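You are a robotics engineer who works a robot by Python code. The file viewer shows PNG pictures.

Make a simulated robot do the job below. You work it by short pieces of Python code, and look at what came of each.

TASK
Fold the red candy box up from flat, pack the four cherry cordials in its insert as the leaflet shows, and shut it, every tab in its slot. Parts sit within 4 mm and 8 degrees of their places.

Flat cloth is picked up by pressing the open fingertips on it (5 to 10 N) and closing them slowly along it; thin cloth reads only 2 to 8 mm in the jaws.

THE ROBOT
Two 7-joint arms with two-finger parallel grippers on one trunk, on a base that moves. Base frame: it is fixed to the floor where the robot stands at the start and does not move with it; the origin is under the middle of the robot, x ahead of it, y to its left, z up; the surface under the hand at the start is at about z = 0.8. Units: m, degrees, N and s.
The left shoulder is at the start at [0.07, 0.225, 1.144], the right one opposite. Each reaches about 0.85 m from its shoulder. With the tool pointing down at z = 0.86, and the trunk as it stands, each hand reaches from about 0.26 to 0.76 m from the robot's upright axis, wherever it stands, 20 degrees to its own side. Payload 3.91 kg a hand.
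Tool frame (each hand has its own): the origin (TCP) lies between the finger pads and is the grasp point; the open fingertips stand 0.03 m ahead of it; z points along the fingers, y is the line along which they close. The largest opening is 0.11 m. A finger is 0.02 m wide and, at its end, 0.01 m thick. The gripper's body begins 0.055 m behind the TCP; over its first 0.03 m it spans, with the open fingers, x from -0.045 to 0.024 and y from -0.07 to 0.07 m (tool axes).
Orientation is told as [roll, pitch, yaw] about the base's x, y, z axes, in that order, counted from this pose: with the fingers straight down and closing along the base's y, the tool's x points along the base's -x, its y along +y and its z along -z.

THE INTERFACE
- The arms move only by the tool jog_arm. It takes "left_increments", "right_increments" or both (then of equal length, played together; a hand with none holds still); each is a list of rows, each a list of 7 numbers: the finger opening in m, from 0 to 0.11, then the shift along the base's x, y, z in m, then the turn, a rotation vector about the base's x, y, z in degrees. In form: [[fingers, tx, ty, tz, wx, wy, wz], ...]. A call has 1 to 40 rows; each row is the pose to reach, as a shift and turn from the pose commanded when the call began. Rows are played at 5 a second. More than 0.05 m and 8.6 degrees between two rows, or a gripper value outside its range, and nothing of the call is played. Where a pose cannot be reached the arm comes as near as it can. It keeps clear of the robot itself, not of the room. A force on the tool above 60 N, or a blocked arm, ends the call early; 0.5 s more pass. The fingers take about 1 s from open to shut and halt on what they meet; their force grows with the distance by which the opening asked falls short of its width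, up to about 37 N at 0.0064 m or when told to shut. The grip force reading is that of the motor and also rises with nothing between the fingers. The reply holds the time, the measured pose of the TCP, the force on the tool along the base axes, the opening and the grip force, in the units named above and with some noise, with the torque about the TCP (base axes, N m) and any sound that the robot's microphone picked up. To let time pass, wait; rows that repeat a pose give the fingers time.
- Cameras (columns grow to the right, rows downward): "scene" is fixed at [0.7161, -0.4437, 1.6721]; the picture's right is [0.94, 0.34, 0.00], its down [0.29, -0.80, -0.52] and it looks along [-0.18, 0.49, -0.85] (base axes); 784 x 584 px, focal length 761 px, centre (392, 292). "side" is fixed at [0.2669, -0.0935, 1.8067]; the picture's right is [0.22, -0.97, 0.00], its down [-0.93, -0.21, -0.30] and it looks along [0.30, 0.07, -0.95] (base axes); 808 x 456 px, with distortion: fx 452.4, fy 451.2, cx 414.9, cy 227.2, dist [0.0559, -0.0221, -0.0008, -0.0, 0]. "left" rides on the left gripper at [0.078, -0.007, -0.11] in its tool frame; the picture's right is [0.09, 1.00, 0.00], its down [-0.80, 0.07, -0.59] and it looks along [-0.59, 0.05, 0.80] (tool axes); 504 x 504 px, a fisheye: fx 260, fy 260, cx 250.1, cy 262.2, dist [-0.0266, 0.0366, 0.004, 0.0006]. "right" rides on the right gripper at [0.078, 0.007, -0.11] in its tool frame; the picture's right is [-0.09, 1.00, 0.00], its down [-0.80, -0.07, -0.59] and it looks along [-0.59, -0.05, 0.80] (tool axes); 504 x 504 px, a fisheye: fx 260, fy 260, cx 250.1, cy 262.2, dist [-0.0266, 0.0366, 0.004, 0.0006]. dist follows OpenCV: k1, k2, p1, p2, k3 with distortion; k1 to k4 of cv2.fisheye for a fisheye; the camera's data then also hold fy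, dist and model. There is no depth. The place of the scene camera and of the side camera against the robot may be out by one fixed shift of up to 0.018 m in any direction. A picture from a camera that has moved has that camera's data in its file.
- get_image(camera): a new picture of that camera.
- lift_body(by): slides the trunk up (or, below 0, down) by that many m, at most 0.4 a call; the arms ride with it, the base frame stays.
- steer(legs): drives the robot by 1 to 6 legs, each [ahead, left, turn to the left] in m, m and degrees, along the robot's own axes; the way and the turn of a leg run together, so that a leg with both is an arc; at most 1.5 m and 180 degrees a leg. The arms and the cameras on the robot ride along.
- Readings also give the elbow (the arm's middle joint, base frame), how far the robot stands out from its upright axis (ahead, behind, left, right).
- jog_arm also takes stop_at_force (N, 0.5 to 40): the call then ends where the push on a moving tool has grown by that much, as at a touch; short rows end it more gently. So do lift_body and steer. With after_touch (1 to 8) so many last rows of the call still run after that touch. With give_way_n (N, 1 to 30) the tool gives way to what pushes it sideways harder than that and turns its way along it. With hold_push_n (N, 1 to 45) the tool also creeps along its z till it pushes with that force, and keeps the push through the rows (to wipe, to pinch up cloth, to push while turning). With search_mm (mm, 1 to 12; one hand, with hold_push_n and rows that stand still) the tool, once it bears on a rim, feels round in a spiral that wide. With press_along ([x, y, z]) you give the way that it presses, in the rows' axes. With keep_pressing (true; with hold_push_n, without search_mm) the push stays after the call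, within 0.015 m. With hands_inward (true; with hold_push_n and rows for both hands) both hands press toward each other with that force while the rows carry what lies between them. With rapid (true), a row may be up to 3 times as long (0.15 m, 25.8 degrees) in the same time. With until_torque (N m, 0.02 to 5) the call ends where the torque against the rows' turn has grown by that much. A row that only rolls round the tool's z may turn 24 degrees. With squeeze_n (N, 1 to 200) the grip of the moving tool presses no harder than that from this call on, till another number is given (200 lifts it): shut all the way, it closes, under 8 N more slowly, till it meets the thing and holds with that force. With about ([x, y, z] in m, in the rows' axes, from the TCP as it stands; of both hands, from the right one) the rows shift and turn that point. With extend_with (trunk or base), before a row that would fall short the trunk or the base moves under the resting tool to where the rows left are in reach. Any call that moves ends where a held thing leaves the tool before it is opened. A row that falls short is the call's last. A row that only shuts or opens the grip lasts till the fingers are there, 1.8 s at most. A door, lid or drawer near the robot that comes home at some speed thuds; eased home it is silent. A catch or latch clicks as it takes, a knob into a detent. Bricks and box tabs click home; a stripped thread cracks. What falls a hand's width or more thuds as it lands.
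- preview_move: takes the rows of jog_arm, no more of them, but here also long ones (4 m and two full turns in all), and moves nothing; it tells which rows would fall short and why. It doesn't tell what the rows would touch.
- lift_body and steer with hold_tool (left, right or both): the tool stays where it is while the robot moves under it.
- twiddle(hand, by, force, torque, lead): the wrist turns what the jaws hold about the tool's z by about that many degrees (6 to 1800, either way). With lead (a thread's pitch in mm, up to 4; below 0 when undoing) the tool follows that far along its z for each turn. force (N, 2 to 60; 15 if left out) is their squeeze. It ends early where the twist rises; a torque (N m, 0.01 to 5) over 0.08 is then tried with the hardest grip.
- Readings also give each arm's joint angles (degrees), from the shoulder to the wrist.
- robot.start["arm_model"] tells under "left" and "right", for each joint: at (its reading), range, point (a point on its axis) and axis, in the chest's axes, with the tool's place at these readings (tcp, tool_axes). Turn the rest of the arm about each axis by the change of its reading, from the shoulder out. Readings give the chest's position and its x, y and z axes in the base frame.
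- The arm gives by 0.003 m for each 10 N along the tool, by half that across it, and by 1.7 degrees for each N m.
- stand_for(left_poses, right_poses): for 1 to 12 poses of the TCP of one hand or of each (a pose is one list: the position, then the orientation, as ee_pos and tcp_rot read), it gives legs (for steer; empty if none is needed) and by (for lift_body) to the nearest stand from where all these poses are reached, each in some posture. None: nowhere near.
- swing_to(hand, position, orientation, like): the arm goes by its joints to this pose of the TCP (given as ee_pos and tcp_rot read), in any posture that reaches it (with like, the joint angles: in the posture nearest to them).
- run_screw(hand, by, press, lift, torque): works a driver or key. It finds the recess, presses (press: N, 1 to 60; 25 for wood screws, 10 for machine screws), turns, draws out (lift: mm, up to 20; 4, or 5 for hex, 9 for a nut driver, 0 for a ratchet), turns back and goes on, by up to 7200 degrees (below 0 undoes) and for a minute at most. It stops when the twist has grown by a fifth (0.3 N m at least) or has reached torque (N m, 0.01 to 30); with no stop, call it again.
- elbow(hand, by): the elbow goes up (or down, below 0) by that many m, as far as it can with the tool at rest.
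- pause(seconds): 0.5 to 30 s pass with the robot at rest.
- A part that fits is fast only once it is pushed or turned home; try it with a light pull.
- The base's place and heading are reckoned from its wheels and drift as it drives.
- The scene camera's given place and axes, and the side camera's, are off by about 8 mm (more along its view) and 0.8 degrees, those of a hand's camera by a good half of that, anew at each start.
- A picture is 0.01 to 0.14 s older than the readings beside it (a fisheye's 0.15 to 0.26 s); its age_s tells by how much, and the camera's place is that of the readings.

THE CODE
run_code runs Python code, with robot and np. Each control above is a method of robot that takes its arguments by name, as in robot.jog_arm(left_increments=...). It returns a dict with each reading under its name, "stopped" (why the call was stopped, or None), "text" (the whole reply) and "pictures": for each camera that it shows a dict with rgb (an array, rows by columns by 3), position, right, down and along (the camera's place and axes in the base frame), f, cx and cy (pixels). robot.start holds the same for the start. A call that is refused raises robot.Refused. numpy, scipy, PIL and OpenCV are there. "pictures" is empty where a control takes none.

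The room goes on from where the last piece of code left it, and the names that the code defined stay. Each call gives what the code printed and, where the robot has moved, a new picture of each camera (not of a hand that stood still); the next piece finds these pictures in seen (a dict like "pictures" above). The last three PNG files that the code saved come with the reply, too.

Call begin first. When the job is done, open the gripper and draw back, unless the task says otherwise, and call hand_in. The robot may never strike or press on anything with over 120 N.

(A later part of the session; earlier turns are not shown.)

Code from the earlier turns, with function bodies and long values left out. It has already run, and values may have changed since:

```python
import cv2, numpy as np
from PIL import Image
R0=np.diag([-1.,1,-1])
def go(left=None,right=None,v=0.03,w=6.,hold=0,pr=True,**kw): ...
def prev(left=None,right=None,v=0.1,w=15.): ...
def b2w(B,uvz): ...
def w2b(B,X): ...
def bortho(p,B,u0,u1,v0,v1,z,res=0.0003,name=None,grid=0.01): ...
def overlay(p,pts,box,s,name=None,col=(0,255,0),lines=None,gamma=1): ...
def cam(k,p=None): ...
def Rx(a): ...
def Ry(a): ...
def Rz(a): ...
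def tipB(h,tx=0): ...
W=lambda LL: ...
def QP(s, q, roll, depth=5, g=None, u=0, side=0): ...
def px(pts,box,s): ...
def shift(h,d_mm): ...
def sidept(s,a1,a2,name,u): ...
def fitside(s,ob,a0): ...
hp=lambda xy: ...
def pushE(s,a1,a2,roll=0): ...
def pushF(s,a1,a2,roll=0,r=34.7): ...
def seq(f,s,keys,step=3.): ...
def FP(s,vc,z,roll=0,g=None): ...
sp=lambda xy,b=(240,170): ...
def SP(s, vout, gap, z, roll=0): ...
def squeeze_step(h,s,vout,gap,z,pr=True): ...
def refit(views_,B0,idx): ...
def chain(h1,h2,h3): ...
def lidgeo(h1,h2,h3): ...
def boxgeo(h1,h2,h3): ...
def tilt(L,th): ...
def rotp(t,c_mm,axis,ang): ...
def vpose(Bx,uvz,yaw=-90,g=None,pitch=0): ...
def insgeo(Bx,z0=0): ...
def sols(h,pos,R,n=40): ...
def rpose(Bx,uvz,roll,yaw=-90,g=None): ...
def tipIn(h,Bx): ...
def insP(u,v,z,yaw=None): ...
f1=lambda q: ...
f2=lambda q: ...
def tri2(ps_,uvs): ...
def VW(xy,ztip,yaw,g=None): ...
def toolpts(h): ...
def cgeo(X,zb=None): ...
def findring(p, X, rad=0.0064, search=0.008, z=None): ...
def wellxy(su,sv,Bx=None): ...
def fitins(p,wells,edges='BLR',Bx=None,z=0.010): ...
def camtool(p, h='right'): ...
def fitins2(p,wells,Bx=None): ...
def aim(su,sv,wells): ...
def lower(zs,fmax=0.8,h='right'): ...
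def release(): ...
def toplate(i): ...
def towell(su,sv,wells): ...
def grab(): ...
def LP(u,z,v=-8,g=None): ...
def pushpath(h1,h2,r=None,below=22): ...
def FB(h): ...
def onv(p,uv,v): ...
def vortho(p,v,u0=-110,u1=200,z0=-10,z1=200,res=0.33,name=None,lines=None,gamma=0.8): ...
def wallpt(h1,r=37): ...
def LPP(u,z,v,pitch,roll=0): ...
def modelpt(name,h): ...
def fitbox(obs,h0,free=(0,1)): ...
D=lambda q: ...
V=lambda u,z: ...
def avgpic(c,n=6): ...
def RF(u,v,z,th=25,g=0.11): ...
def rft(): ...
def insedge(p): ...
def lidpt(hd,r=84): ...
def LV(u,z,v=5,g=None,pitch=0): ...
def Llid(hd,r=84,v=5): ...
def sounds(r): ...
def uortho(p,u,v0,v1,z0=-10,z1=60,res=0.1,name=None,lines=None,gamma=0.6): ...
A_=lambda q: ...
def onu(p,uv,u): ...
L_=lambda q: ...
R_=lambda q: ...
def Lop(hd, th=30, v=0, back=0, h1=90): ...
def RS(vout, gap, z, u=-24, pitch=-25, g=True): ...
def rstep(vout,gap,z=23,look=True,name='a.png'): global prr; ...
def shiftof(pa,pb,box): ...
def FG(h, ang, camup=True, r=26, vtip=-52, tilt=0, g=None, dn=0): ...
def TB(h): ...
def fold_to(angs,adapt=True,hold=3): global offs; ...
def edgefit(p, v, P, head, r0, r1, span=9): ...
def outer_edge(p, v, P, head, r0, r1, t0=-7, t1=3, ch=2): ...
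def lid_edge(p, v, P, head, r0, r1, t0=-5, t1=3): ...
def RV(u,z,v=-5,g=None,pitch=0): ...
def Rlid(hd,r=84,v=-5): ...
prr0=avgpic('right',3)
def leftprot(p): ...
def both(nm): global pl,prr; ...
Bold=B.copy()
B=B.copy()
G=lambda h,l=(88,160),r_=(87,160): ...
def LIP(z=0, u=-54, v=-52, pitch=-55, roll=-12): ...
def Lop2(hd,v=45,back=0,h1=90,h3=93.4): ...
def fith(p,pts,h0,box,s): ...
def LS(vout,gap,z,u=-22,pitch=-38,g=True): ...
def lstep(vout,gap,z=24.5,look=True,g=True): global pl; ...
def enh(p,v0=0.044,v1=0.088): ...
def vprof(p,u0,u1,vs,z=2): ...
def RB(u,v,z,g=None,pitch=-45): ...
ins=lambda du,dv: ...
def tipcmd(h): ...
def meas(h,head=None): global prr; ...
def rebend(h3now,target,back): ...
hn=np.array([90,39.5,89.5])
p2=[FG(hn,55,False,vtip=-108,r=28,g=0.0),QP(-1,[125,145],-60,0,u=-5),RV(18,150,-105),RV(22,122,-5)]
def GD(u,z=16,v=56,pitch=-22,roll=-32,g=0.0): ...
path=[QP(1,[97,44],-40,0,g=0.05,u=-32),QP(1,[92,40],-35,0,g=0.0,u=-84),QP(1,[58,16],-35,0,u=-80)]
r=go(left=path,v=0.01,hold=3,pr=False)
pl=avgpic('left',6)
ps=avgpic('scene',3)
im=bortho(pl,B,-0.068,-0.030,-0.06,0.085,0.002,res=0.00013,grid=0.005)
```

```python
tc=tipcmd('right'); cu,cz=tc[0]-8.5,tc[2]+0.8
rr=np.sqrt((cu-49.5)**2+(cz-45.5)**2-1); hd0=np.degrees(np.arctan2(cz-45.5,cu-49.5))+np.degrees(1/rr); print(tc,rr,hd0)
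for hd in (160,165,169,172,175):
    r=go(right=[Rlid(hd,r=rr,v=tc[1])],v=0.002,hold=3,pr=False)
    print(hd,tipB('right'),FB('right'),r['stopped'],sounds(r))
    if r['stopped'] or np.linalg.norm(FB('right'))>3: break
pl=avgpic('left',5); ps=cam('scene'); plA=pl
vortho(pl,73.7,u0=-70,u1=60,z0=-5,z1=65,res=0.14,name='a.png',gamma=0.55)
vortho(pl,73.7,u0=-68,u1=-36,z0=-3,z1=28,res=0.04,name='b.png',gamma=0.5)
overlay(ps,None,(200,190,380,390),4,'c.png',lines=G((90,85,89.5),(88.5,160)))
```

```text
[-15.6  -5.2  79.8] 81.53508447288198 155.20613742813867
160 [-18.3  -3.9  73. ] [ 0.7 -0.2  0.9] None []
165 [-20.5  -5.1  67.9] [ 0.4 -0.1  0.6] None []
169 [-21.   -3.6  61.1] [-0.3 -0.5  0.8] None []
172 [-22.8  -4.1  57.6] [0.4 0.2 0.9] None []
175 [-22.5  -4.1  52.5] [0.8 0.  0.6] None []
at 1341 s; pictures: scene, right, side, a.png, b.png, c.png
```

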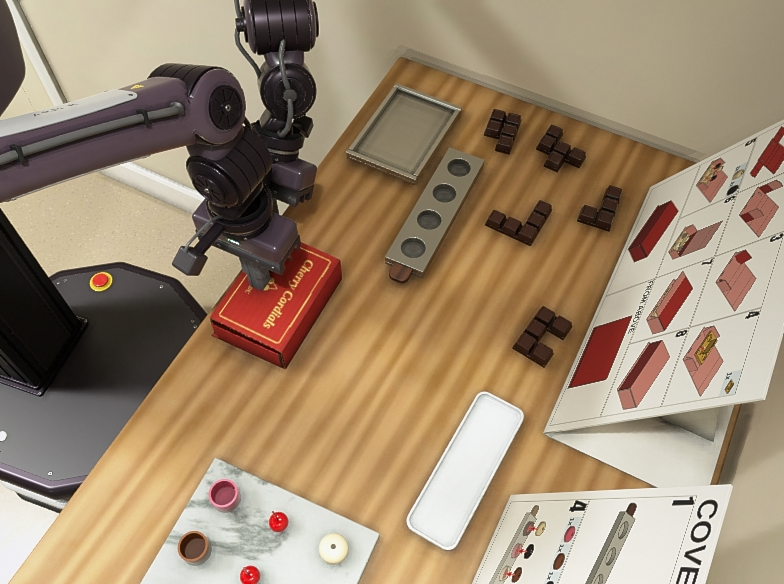

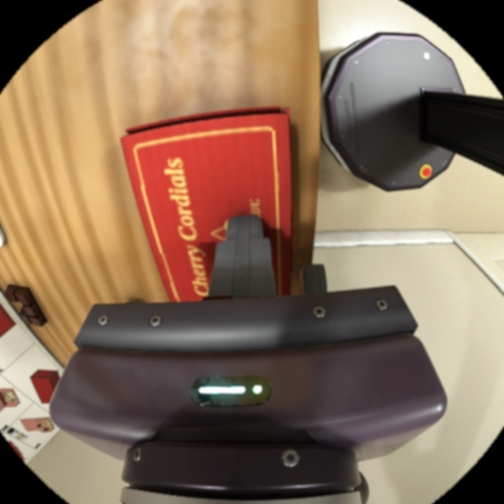

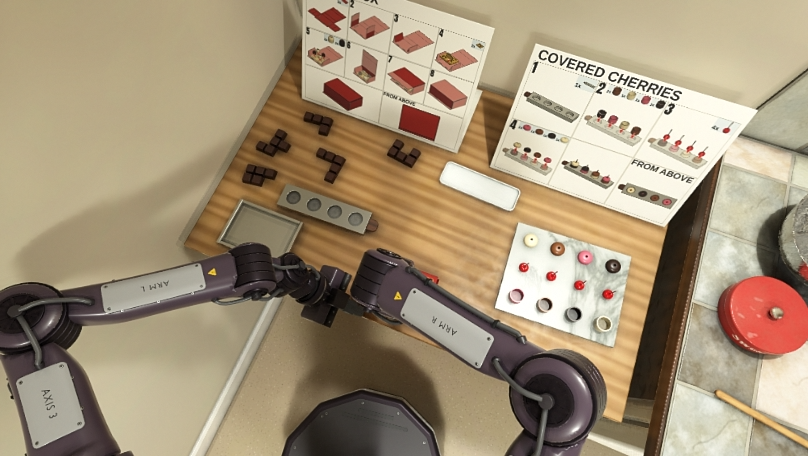

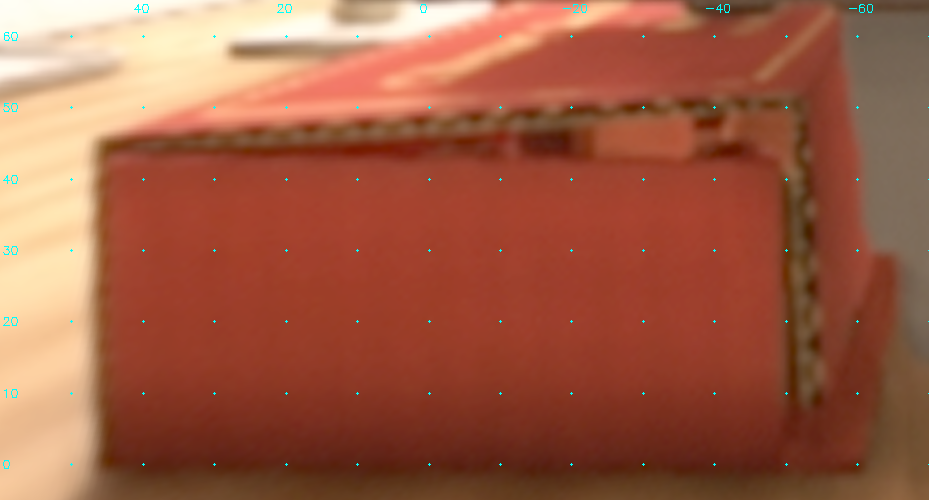

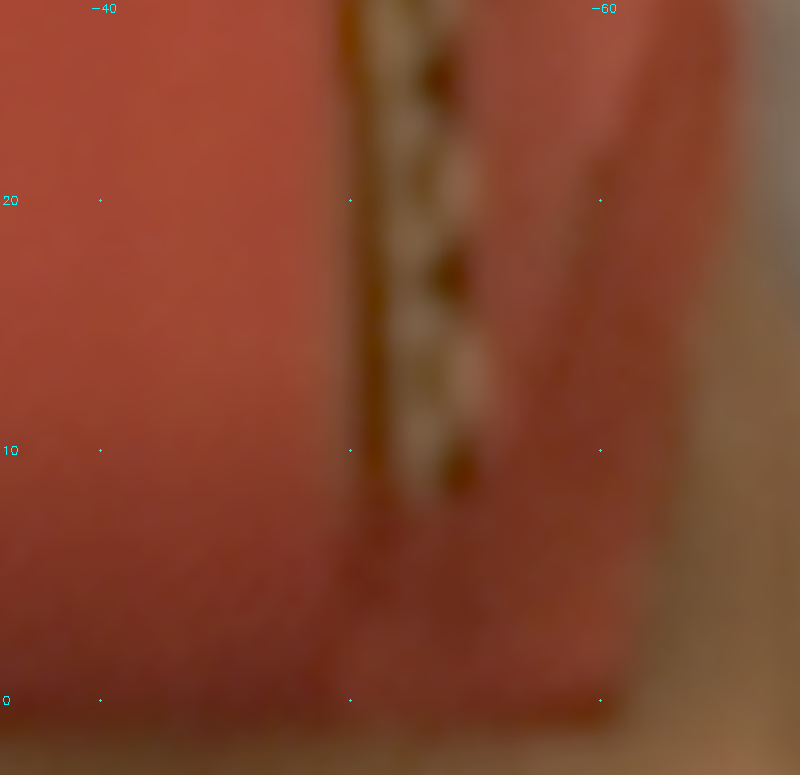

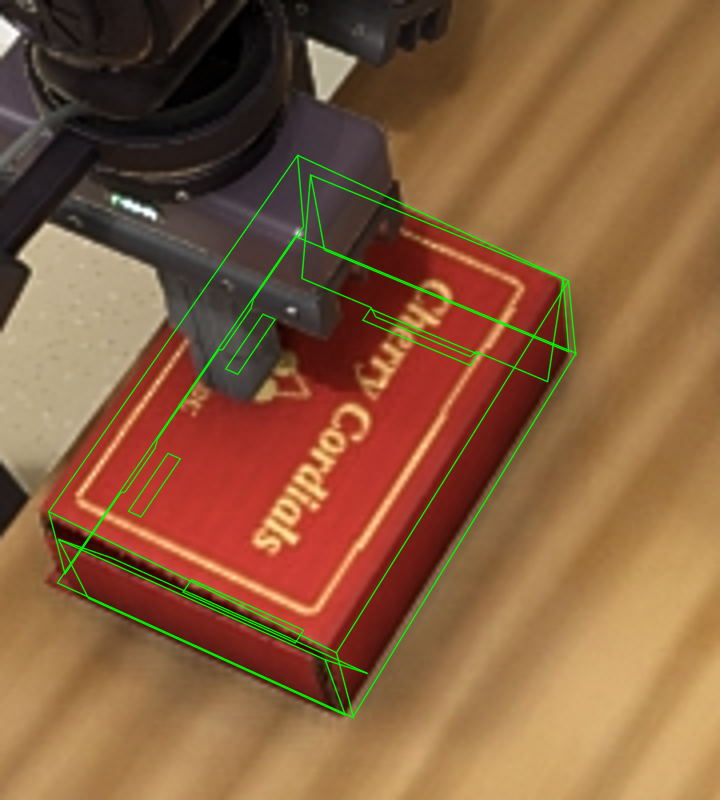

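```python
def snapshot():
    p=avgpic('left',2)
    a=vortho(p,73.7,u0=-66,u1=-38,z0=-4,z1=56,res=0.14,gamma=0.55); b=vortho(p,73.7,u0=36,u1=54,z0=-4,z1=56,res=0.14,gamma=0.55)
    return np.hstack([b,a]),p
shots=[]
for i in range(7):
    r=go(right=[shift('right',(0,0,-0.8))],v=0.0004,hold=3,pr=False)
    F=FB('right'); s=sounds(r)
    print(i,tipcmd('right'),F,r['stopped'],s)
    im,pl=snapshot(); shots.append(im)
    if s or r['stopped'] or F[2]>2.4: break
Image.fromarray(np.hstack(shots[-3:])).save('a.png')
pl=avgpic('left',4); ps=avgpic('scene',2)
vortho(pl,73.7,u0=-70,u1=60,z0=-5,z1=65,res=0.14,name='b.png',gamma=0.55)
overlay(ps,None,(200,230,360,390),5,'c.png')
```

```text
0 [-23.1  -5.2  52. ] [-0.5 -0.5  0.8] None []
1 [-23.1  -5.2  51.2] [-0.4  0.3  1. ] None []
2 [-23.1  -5.2  50.4] [-0.1 -0.4  0.7] None []
3 [-23.1  -5.2  49.6] [-0.7 -0.   0.3] None []
4 [-23.1  -5.2  48.8] [-1.3  0.3  1.7] None ['heard: click, click']
at 1351 s; pictures: scene, right, side, a.png, b.png, c.png
```

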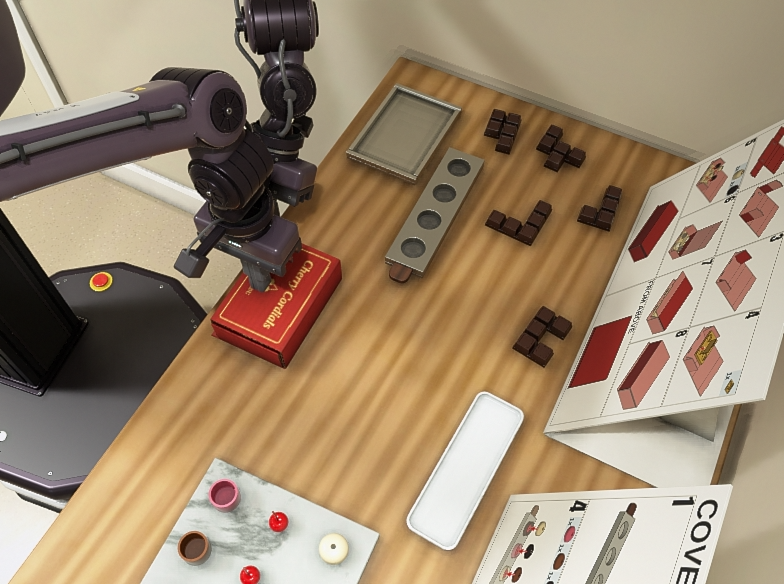

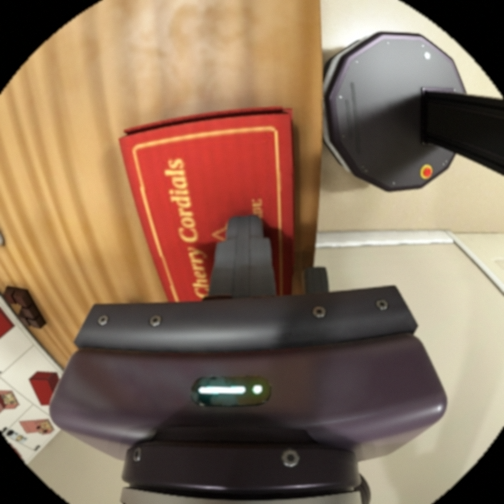

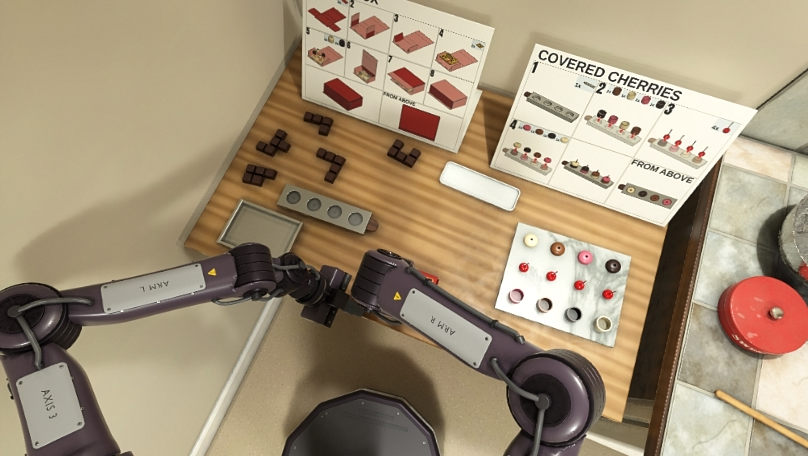

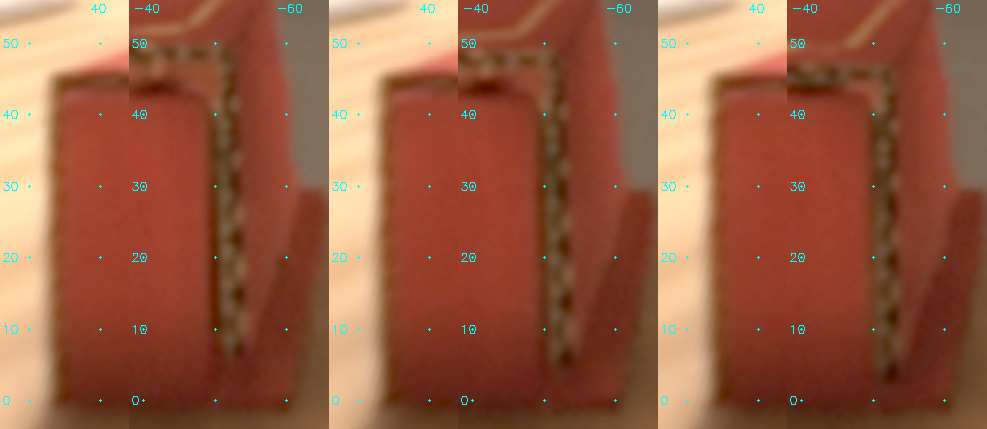

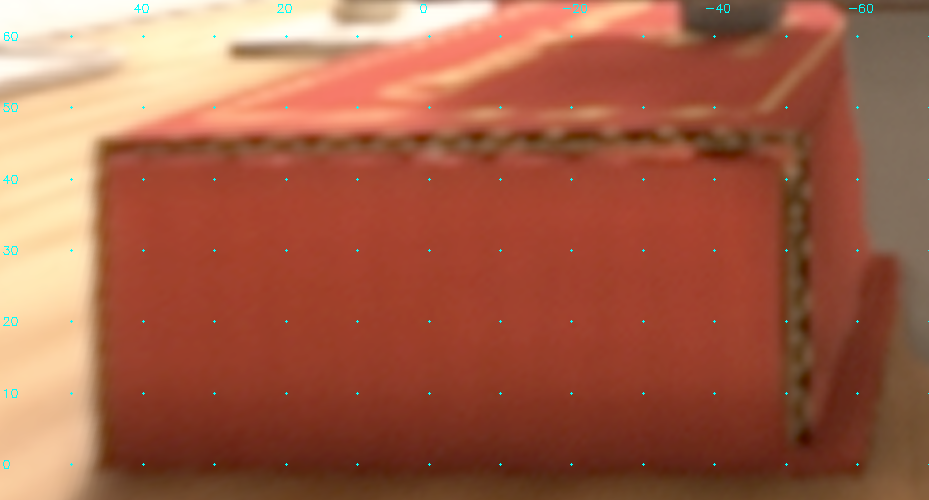

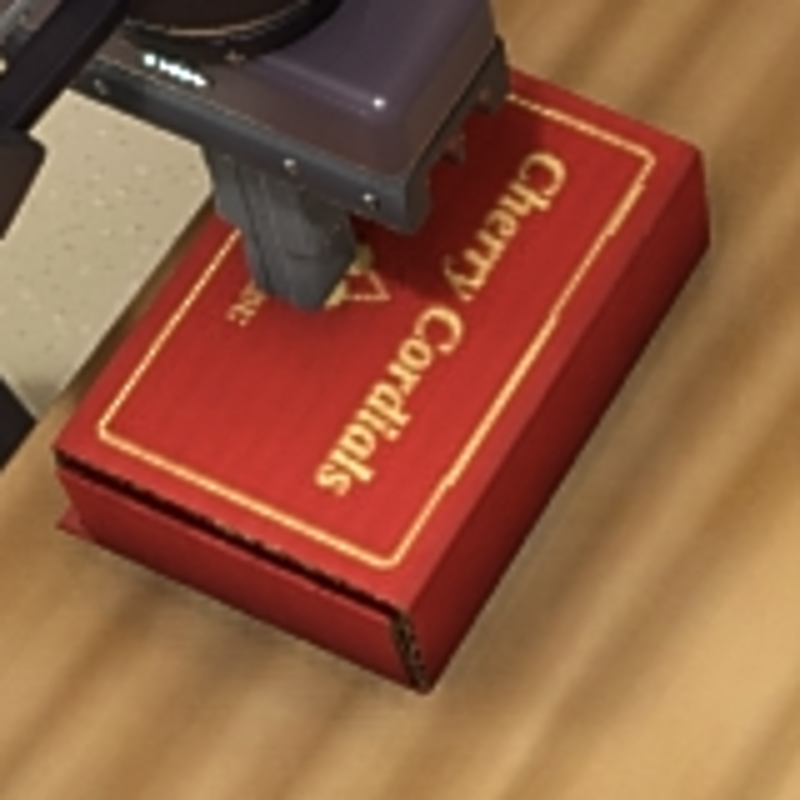

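```python
plB=pl; prB=avgpic('right',3)
r=go(right=[shift('right',(0,0,3))],v=0.0005,hold=3,pr=False); print(FB('right'),sounds(r))
r=go(right=[shift('right',(0,0,22))],v=0.004,hold=3,pr=False); print(FB('right'),sounds(r))
pl=avgpic('left',4); ps=avgpic('scene',3); prr=avgpic('right',4)
a=vortho(plB,73.7,u0=-70,u1=60,z0=-5,z1=60,res=0.14,gamma=0.55); b=vortho(pl,73.7,u0=-70,u1=60,z0=-5,z1=60,res=0.14,gamma=0.55)
Image.fromarray(np.vstack([a,b])).save('a.png')
a=bortho(prr0,Bold,-0.065,0.06,-0.095,-0.05,0.044,res=0.00014,grid=0.005); b=bortho(prr,B,-0.065,0.06,-0.095,-0.05,0.044,res=0.00014,grid=0.005)
Image.fromarray(np.hstack([a,b])).save('b.png')
overlay(ps,None,(200,230,360,390),5,'c.png')
```

```text
[ 0.1 -0.3  0.1] []
[-0.1  0.1  0.2] []
at 1359 s; pictures: scene, right, side, a.png, b.png, c.png
```

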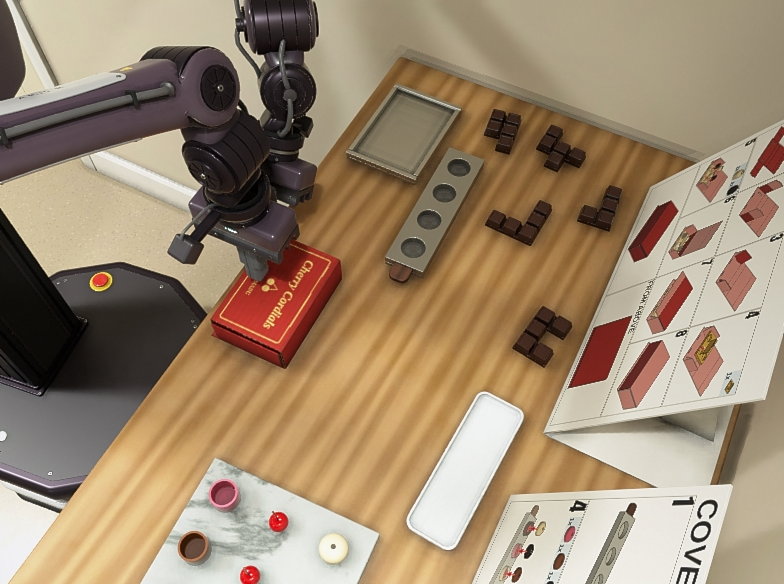

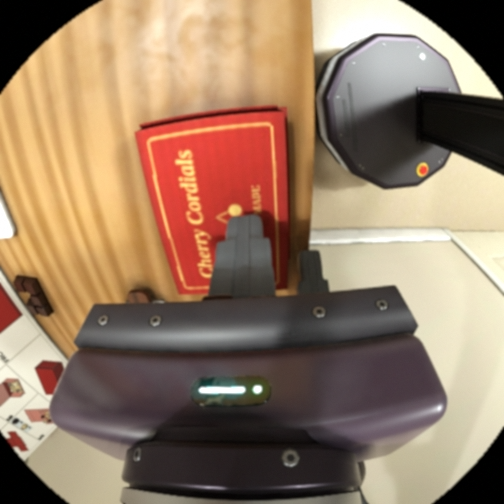

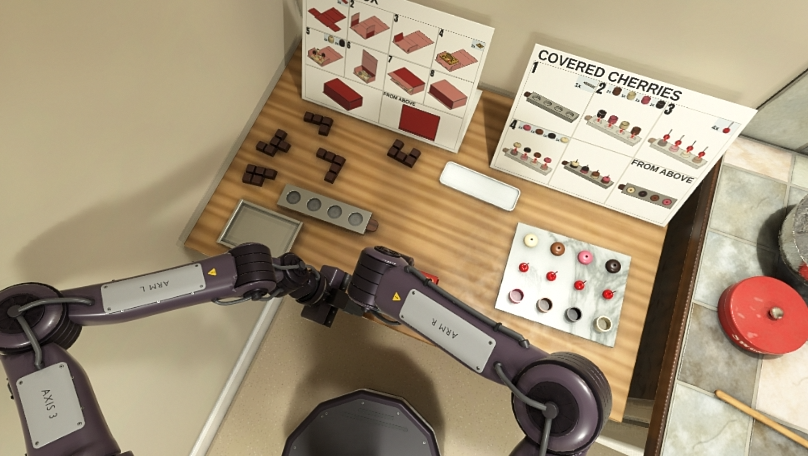

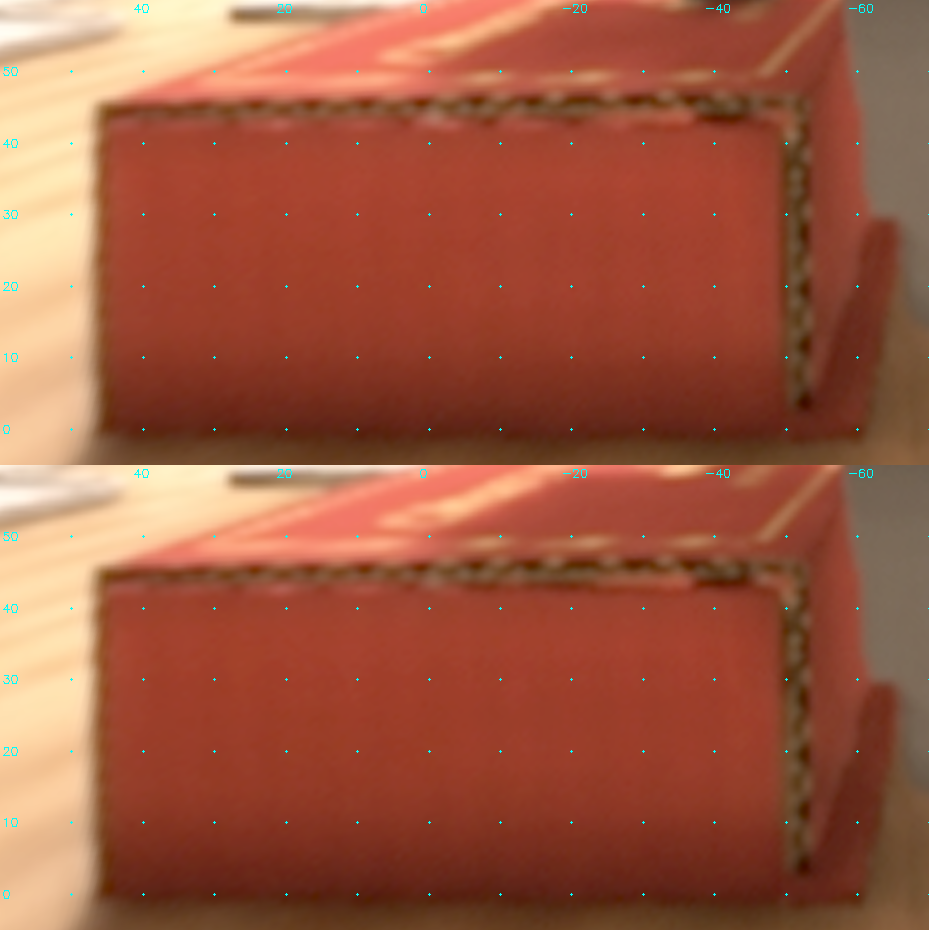

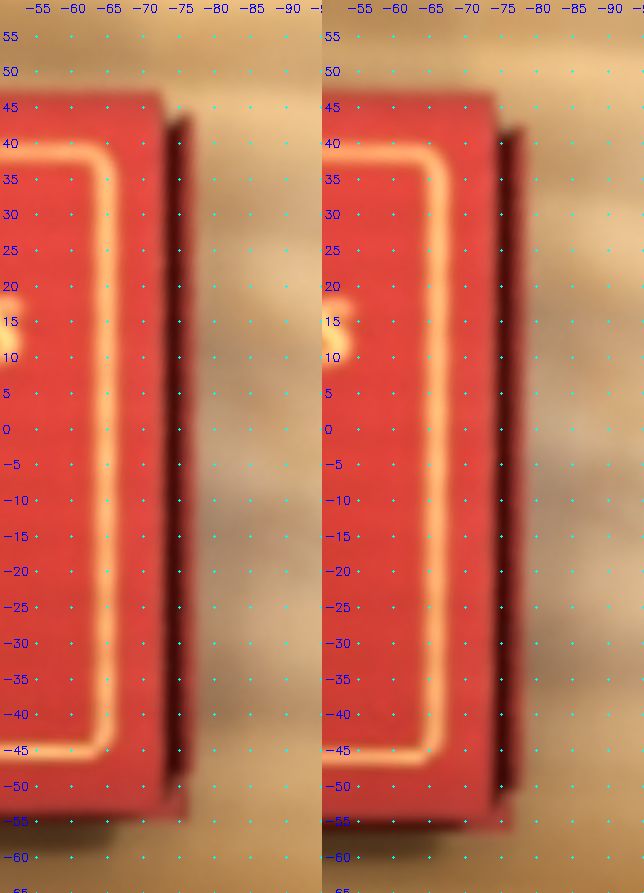

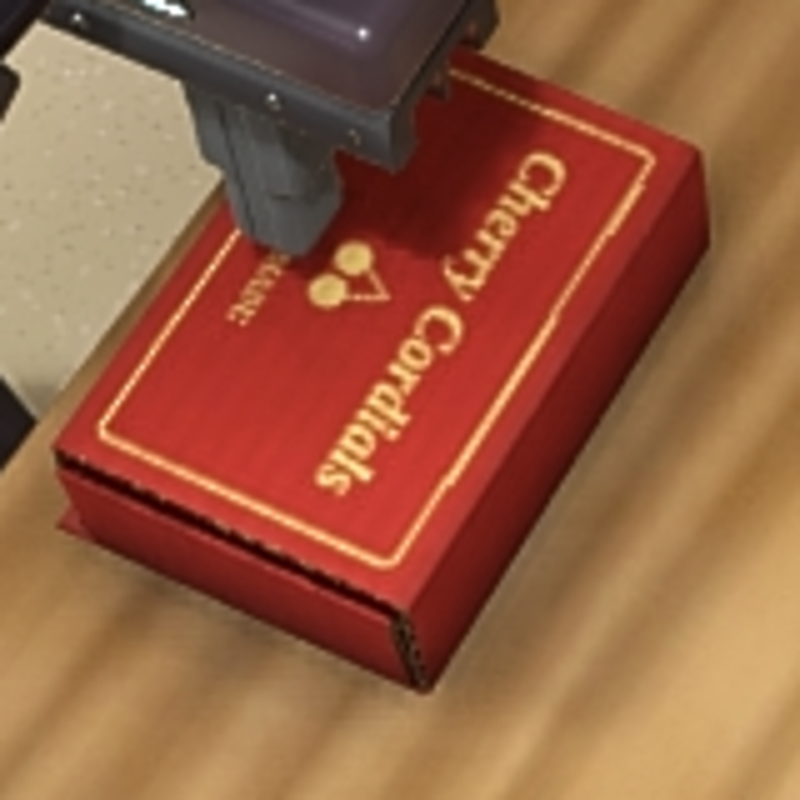

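```python
B[:2]+= (Rz(B[2])@np.array([-2.5,0,0]))[:2]/1000
r=go(right=[RV(-20,120,-40),RV(-30,170,-150,g=0.08)],v=0.015,pr=False); print(FB('right'),sounds(r))
path=[QP(1,[62,40],-25,0,u=-100),LV(-118,30,20),LV(-120,8,-60)]
prev(left=path)
r=go(left=path,v=0.012,hold=3,pr=False); print(r['stopped'],FB('left'),sounds(r))
plF=avgpic('left',6); print(np.round(w2b(B,plF['position'])*1000,1))
uortho(plF,-50.3,-85,85,z0=-22,z1=50,res=0.15,name='a.png',gamma=0.55)
r=go(left=[LV(-115,85,-30),LV(-5,70,2)],v=0.012,hold=3,pr=False); print(r['stopped'],FB('left'),sounds(r))
pl=avgpic('left',4)
a=bortho(pl,B,-0.065,0.06,0.05,0.095,0.044,res=0.00014,grid=0.005); Image.fromarray((255*(a/255.)**0.7).astype(np.uint8)).save('b.png')
```

```text
[0.3 0.3 0.7] []
every row is in reach
None [ 0.  -0.1 -0. ] []
[[-120.9   25.6  154.3]]
None [ 0.2  0.  -0. ] []
at 1376 s; pictures: scene, right, left, side, a.png, b.png
```

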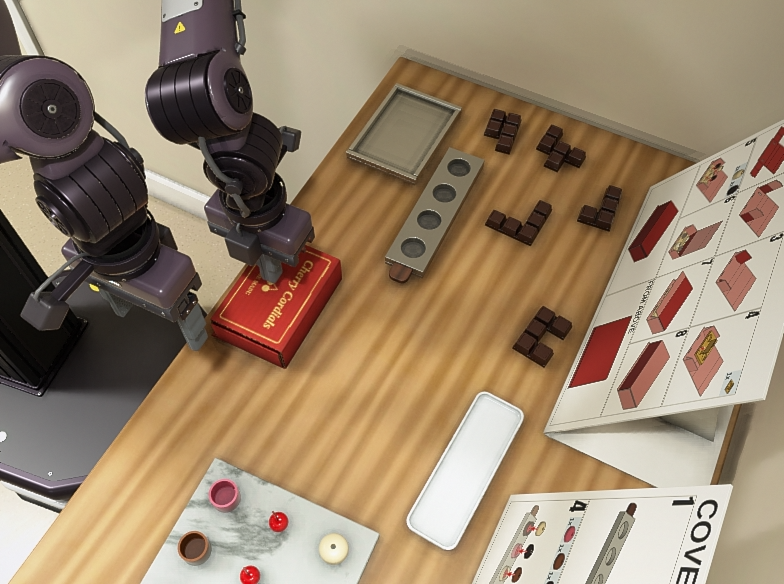

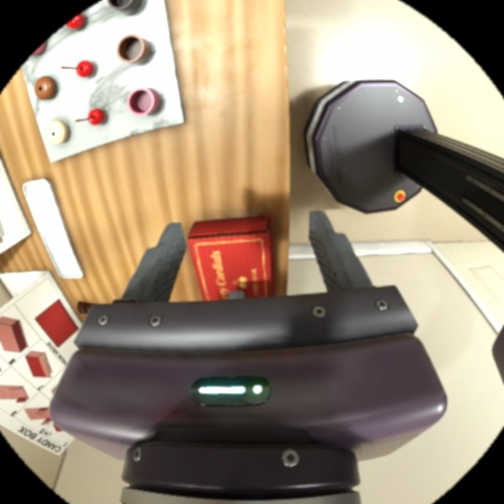

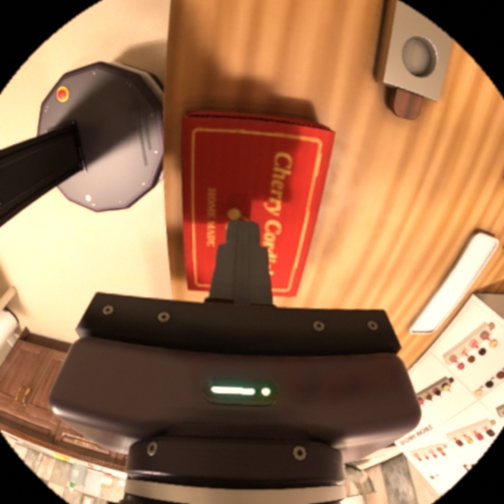

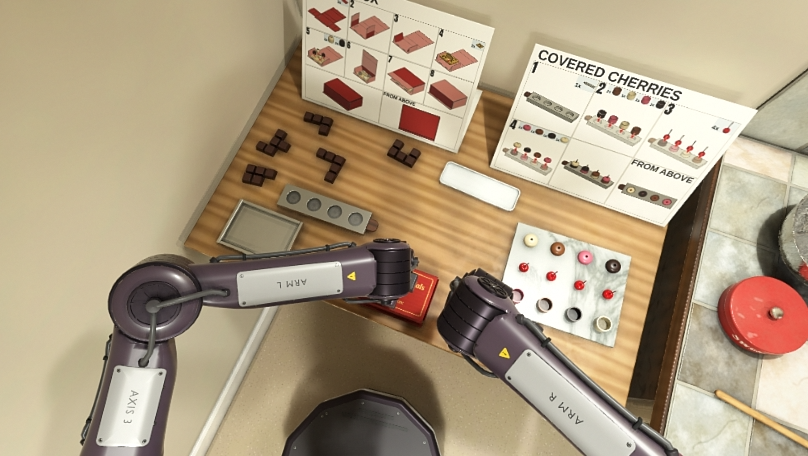

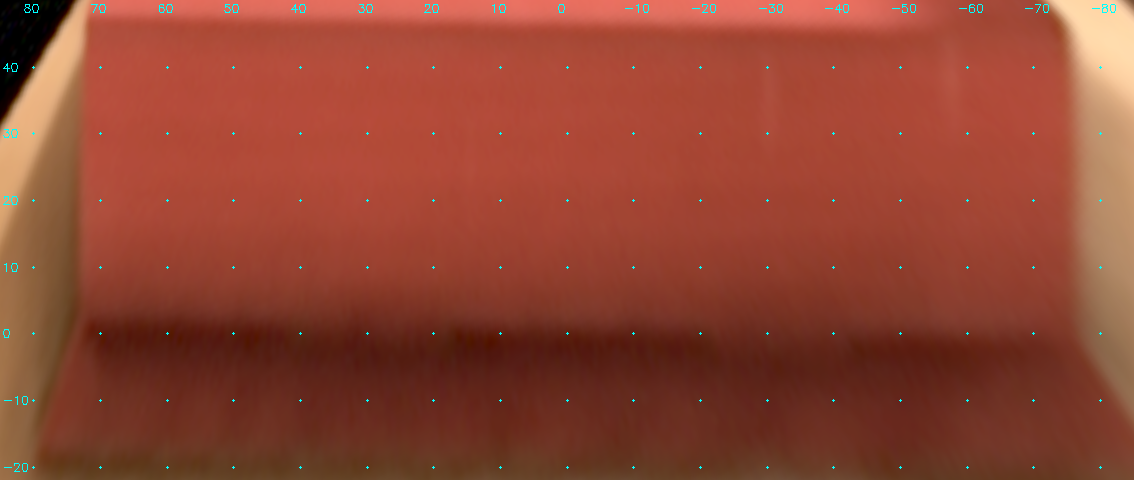

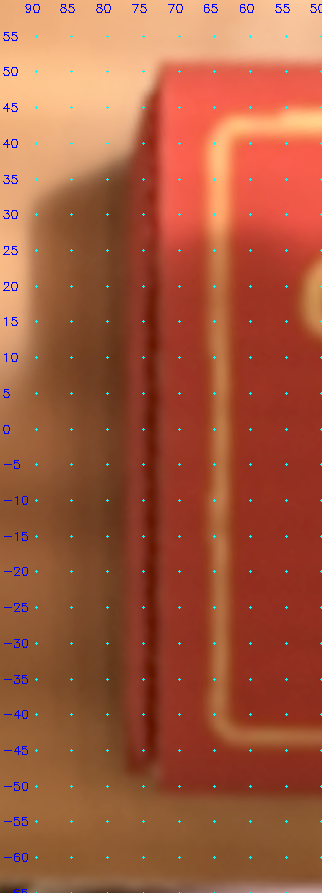

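```python
s0=avgpic('scene',2)
pL=[LV(-15,130,20),LV(-70,190,110,g=0.08)]; pR=[RV(-45,190,-160),RV(-70,200,-175)]
prev(left=pL,right=pR)
r=go(left=pL,right=pR,v=0.015,hold=3); print(sounds(r))
s1=avgpic('scene',3)
for i in range(2):
    r=robot.pause(seconds=30); print(sounds(r))
s2=avgpic('scene',3); sd=cam('side')
print('lid shift',shiftof(s1,s2,(240,262,325,335)),'right edge',shiftof(s1,s2,(215,318,290,368)),'left edge',shiftof(s1,s2,(290,232,345,275)))
overlay(s2,None,(195,215,360,385),5,'a.png')
overlay(sd,None,(330,230,470,345),6,'b.png')
```

```text
every row is in reach
L [0.3655 0.1033 1.0217] [  0.    0.1 -96.7] F [-0.1  0.2 -0. ] T [0.   0.03 0.  ] w 0.0796 g 0.1 q [ 133   27 -118  108  -72   34   70] el [0.19 0.34 1.33]
R [ 0.3337 -0.1785  1.0315] [ 0.2  0.4 83.3] F [-0.   0.4  0. ] T [-0.02  0.01 -0.02] w 0.0799 g 0.1 q [ 141   40 -123  119  -76   34   78] el [ 0.15 -0.41  1.33]
t 1380.0 stopped None ["left joints allow a turn about the tool's z of: [250.0, -100.0]", "right joints allow a turn about the tool's z of: [90.0, -250.0]"]
[]
[]
[]
lid shift [-0.  0.  1.] right edge [-0. -0.  1.] left edge [0. 0. 1.]
at 1442 s; pictures: scene, right, left, side, a.png, b.png
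```

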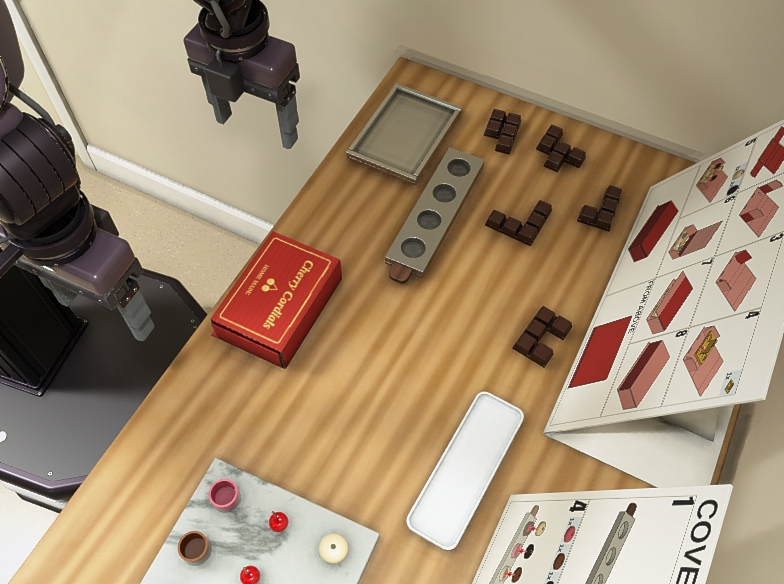

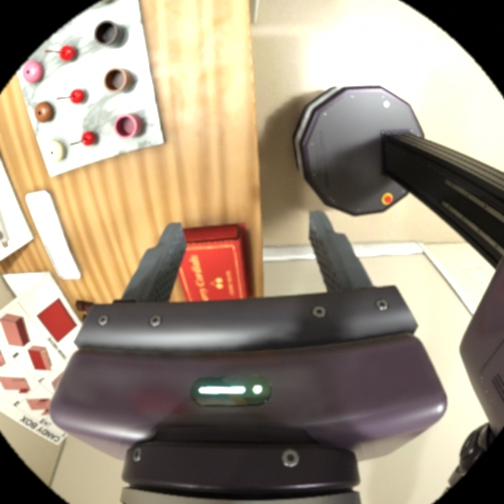

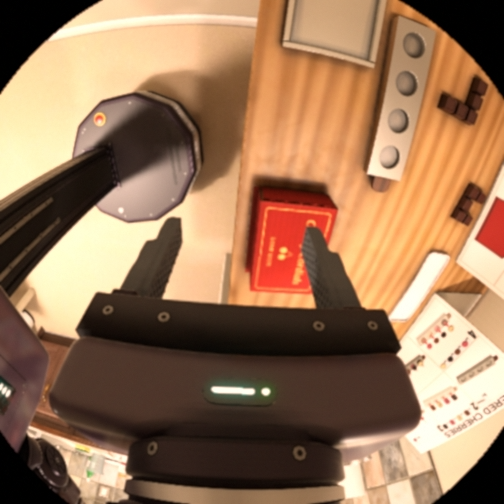

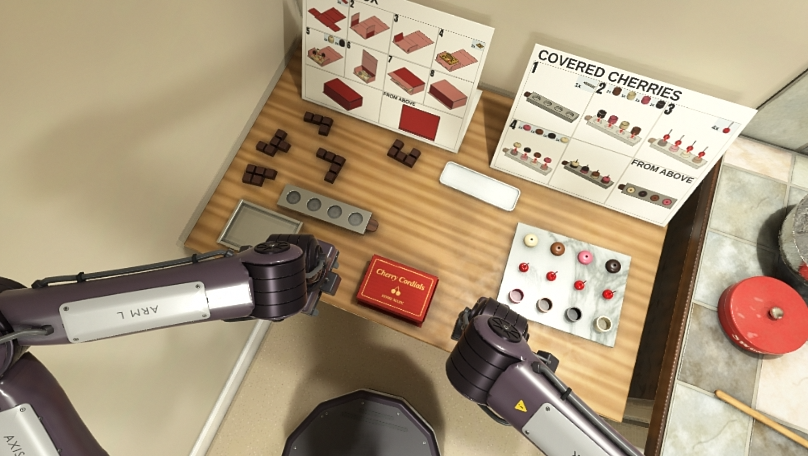

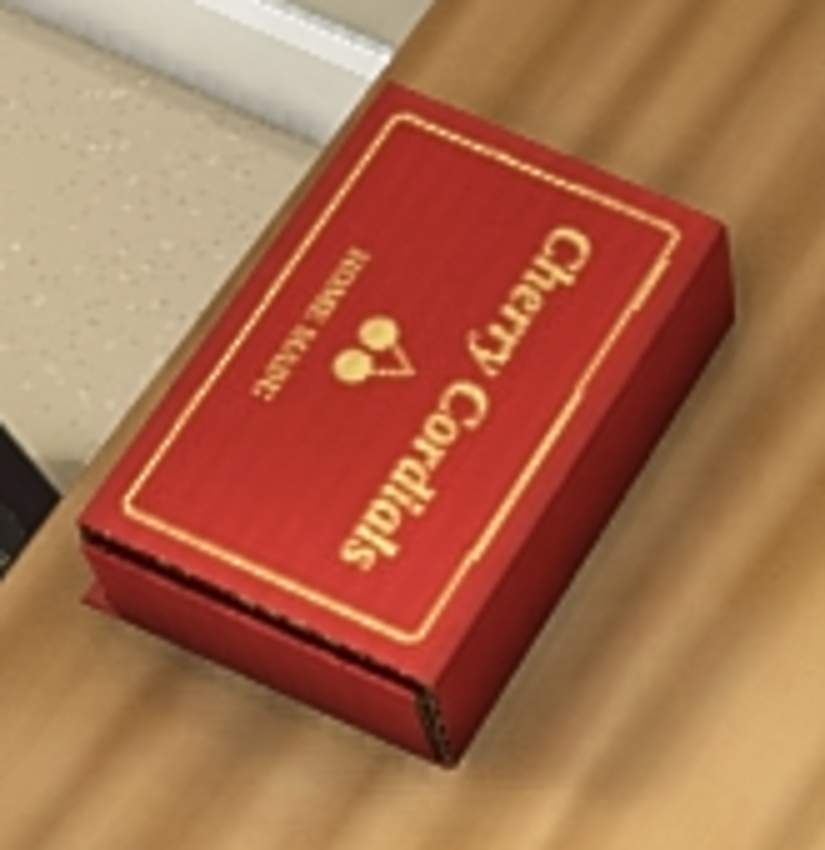

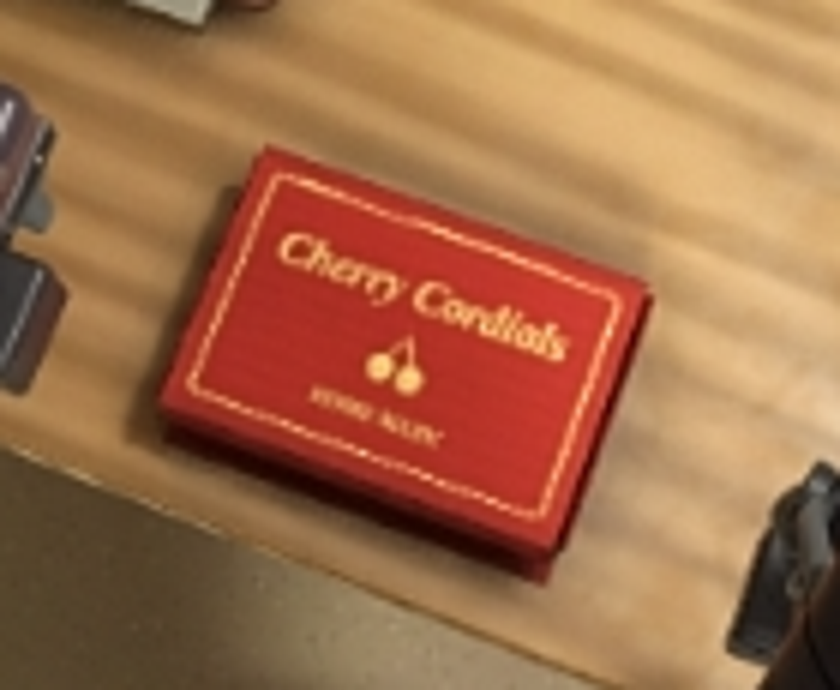

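```python
from PIL import Image
r = robot.pause(seconds=1.0)
print(r["text"])
for cam in ("scene","side"):
    g = robot.get_image(camera=cam)
    im = Image.fromarray(np.asarray(g["pictures"][cam]["rgb"]).astype(np.uint8))
    im = im.resize((im.width*2, im.height*2), Image.LANCZOS)
    im.save(f"final_{cam}.png")
```

```text
t: 1443.0
left_ee_pos: [0.3656, 0.1033, 1.0217]
left_tcp_rot: [0.0, 0.1, -96.7]
left_ft_force: [-1.0, -0.2, -0.1]
left_mean force: [-0.25, -0.01, -0.08]
left_torque: [0.03, 0.01, 0.01]
left_grip_width: 0.0796
left_grasp_force: 0.1
left_joint angles: [133.1, 26.8, -117.8, 108.1, -72.2, 33.7, 70.4]
left_elbow: [0.1945, 0.346, 1.3357]
right_ee_pos: [0.3338, -0.1785, 1.0315]
right_tcp_rot: [0.2, 0.3, 83.3]
right_ft_force: [-0.1, -0.2, -0.2]
right_mean force: [-0.13, -0.1, 0.07]
right_torque: [-0.02, -0.02, 0.01]
right_grip_width: 0.0799
right_grasp_force: 0.1
right_joint angles: [141.1, 40.5, -123.0, 118.7, -75.5, 33.9, 78.0]
right_elbow: [0.1459, -0.4096, 1.3328]
trunk travel left (down, up): [-0.65, 0.29]
robot x, y, heading: [-0.0805, -0.0009, 0.3]
stands out: [0.506, 0.265, 0.417, 0.484]
chest position: [-0.0768, -0.001, 1.1556]
chest axes: [[1.0, 0.0015, -0.0038], [-0.0015, 1.0, 0.0004], [0.0038, -0.0004, 1.0]]
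at 1443 s; pictures: scene, side, final_scene.png, final_side.png
```

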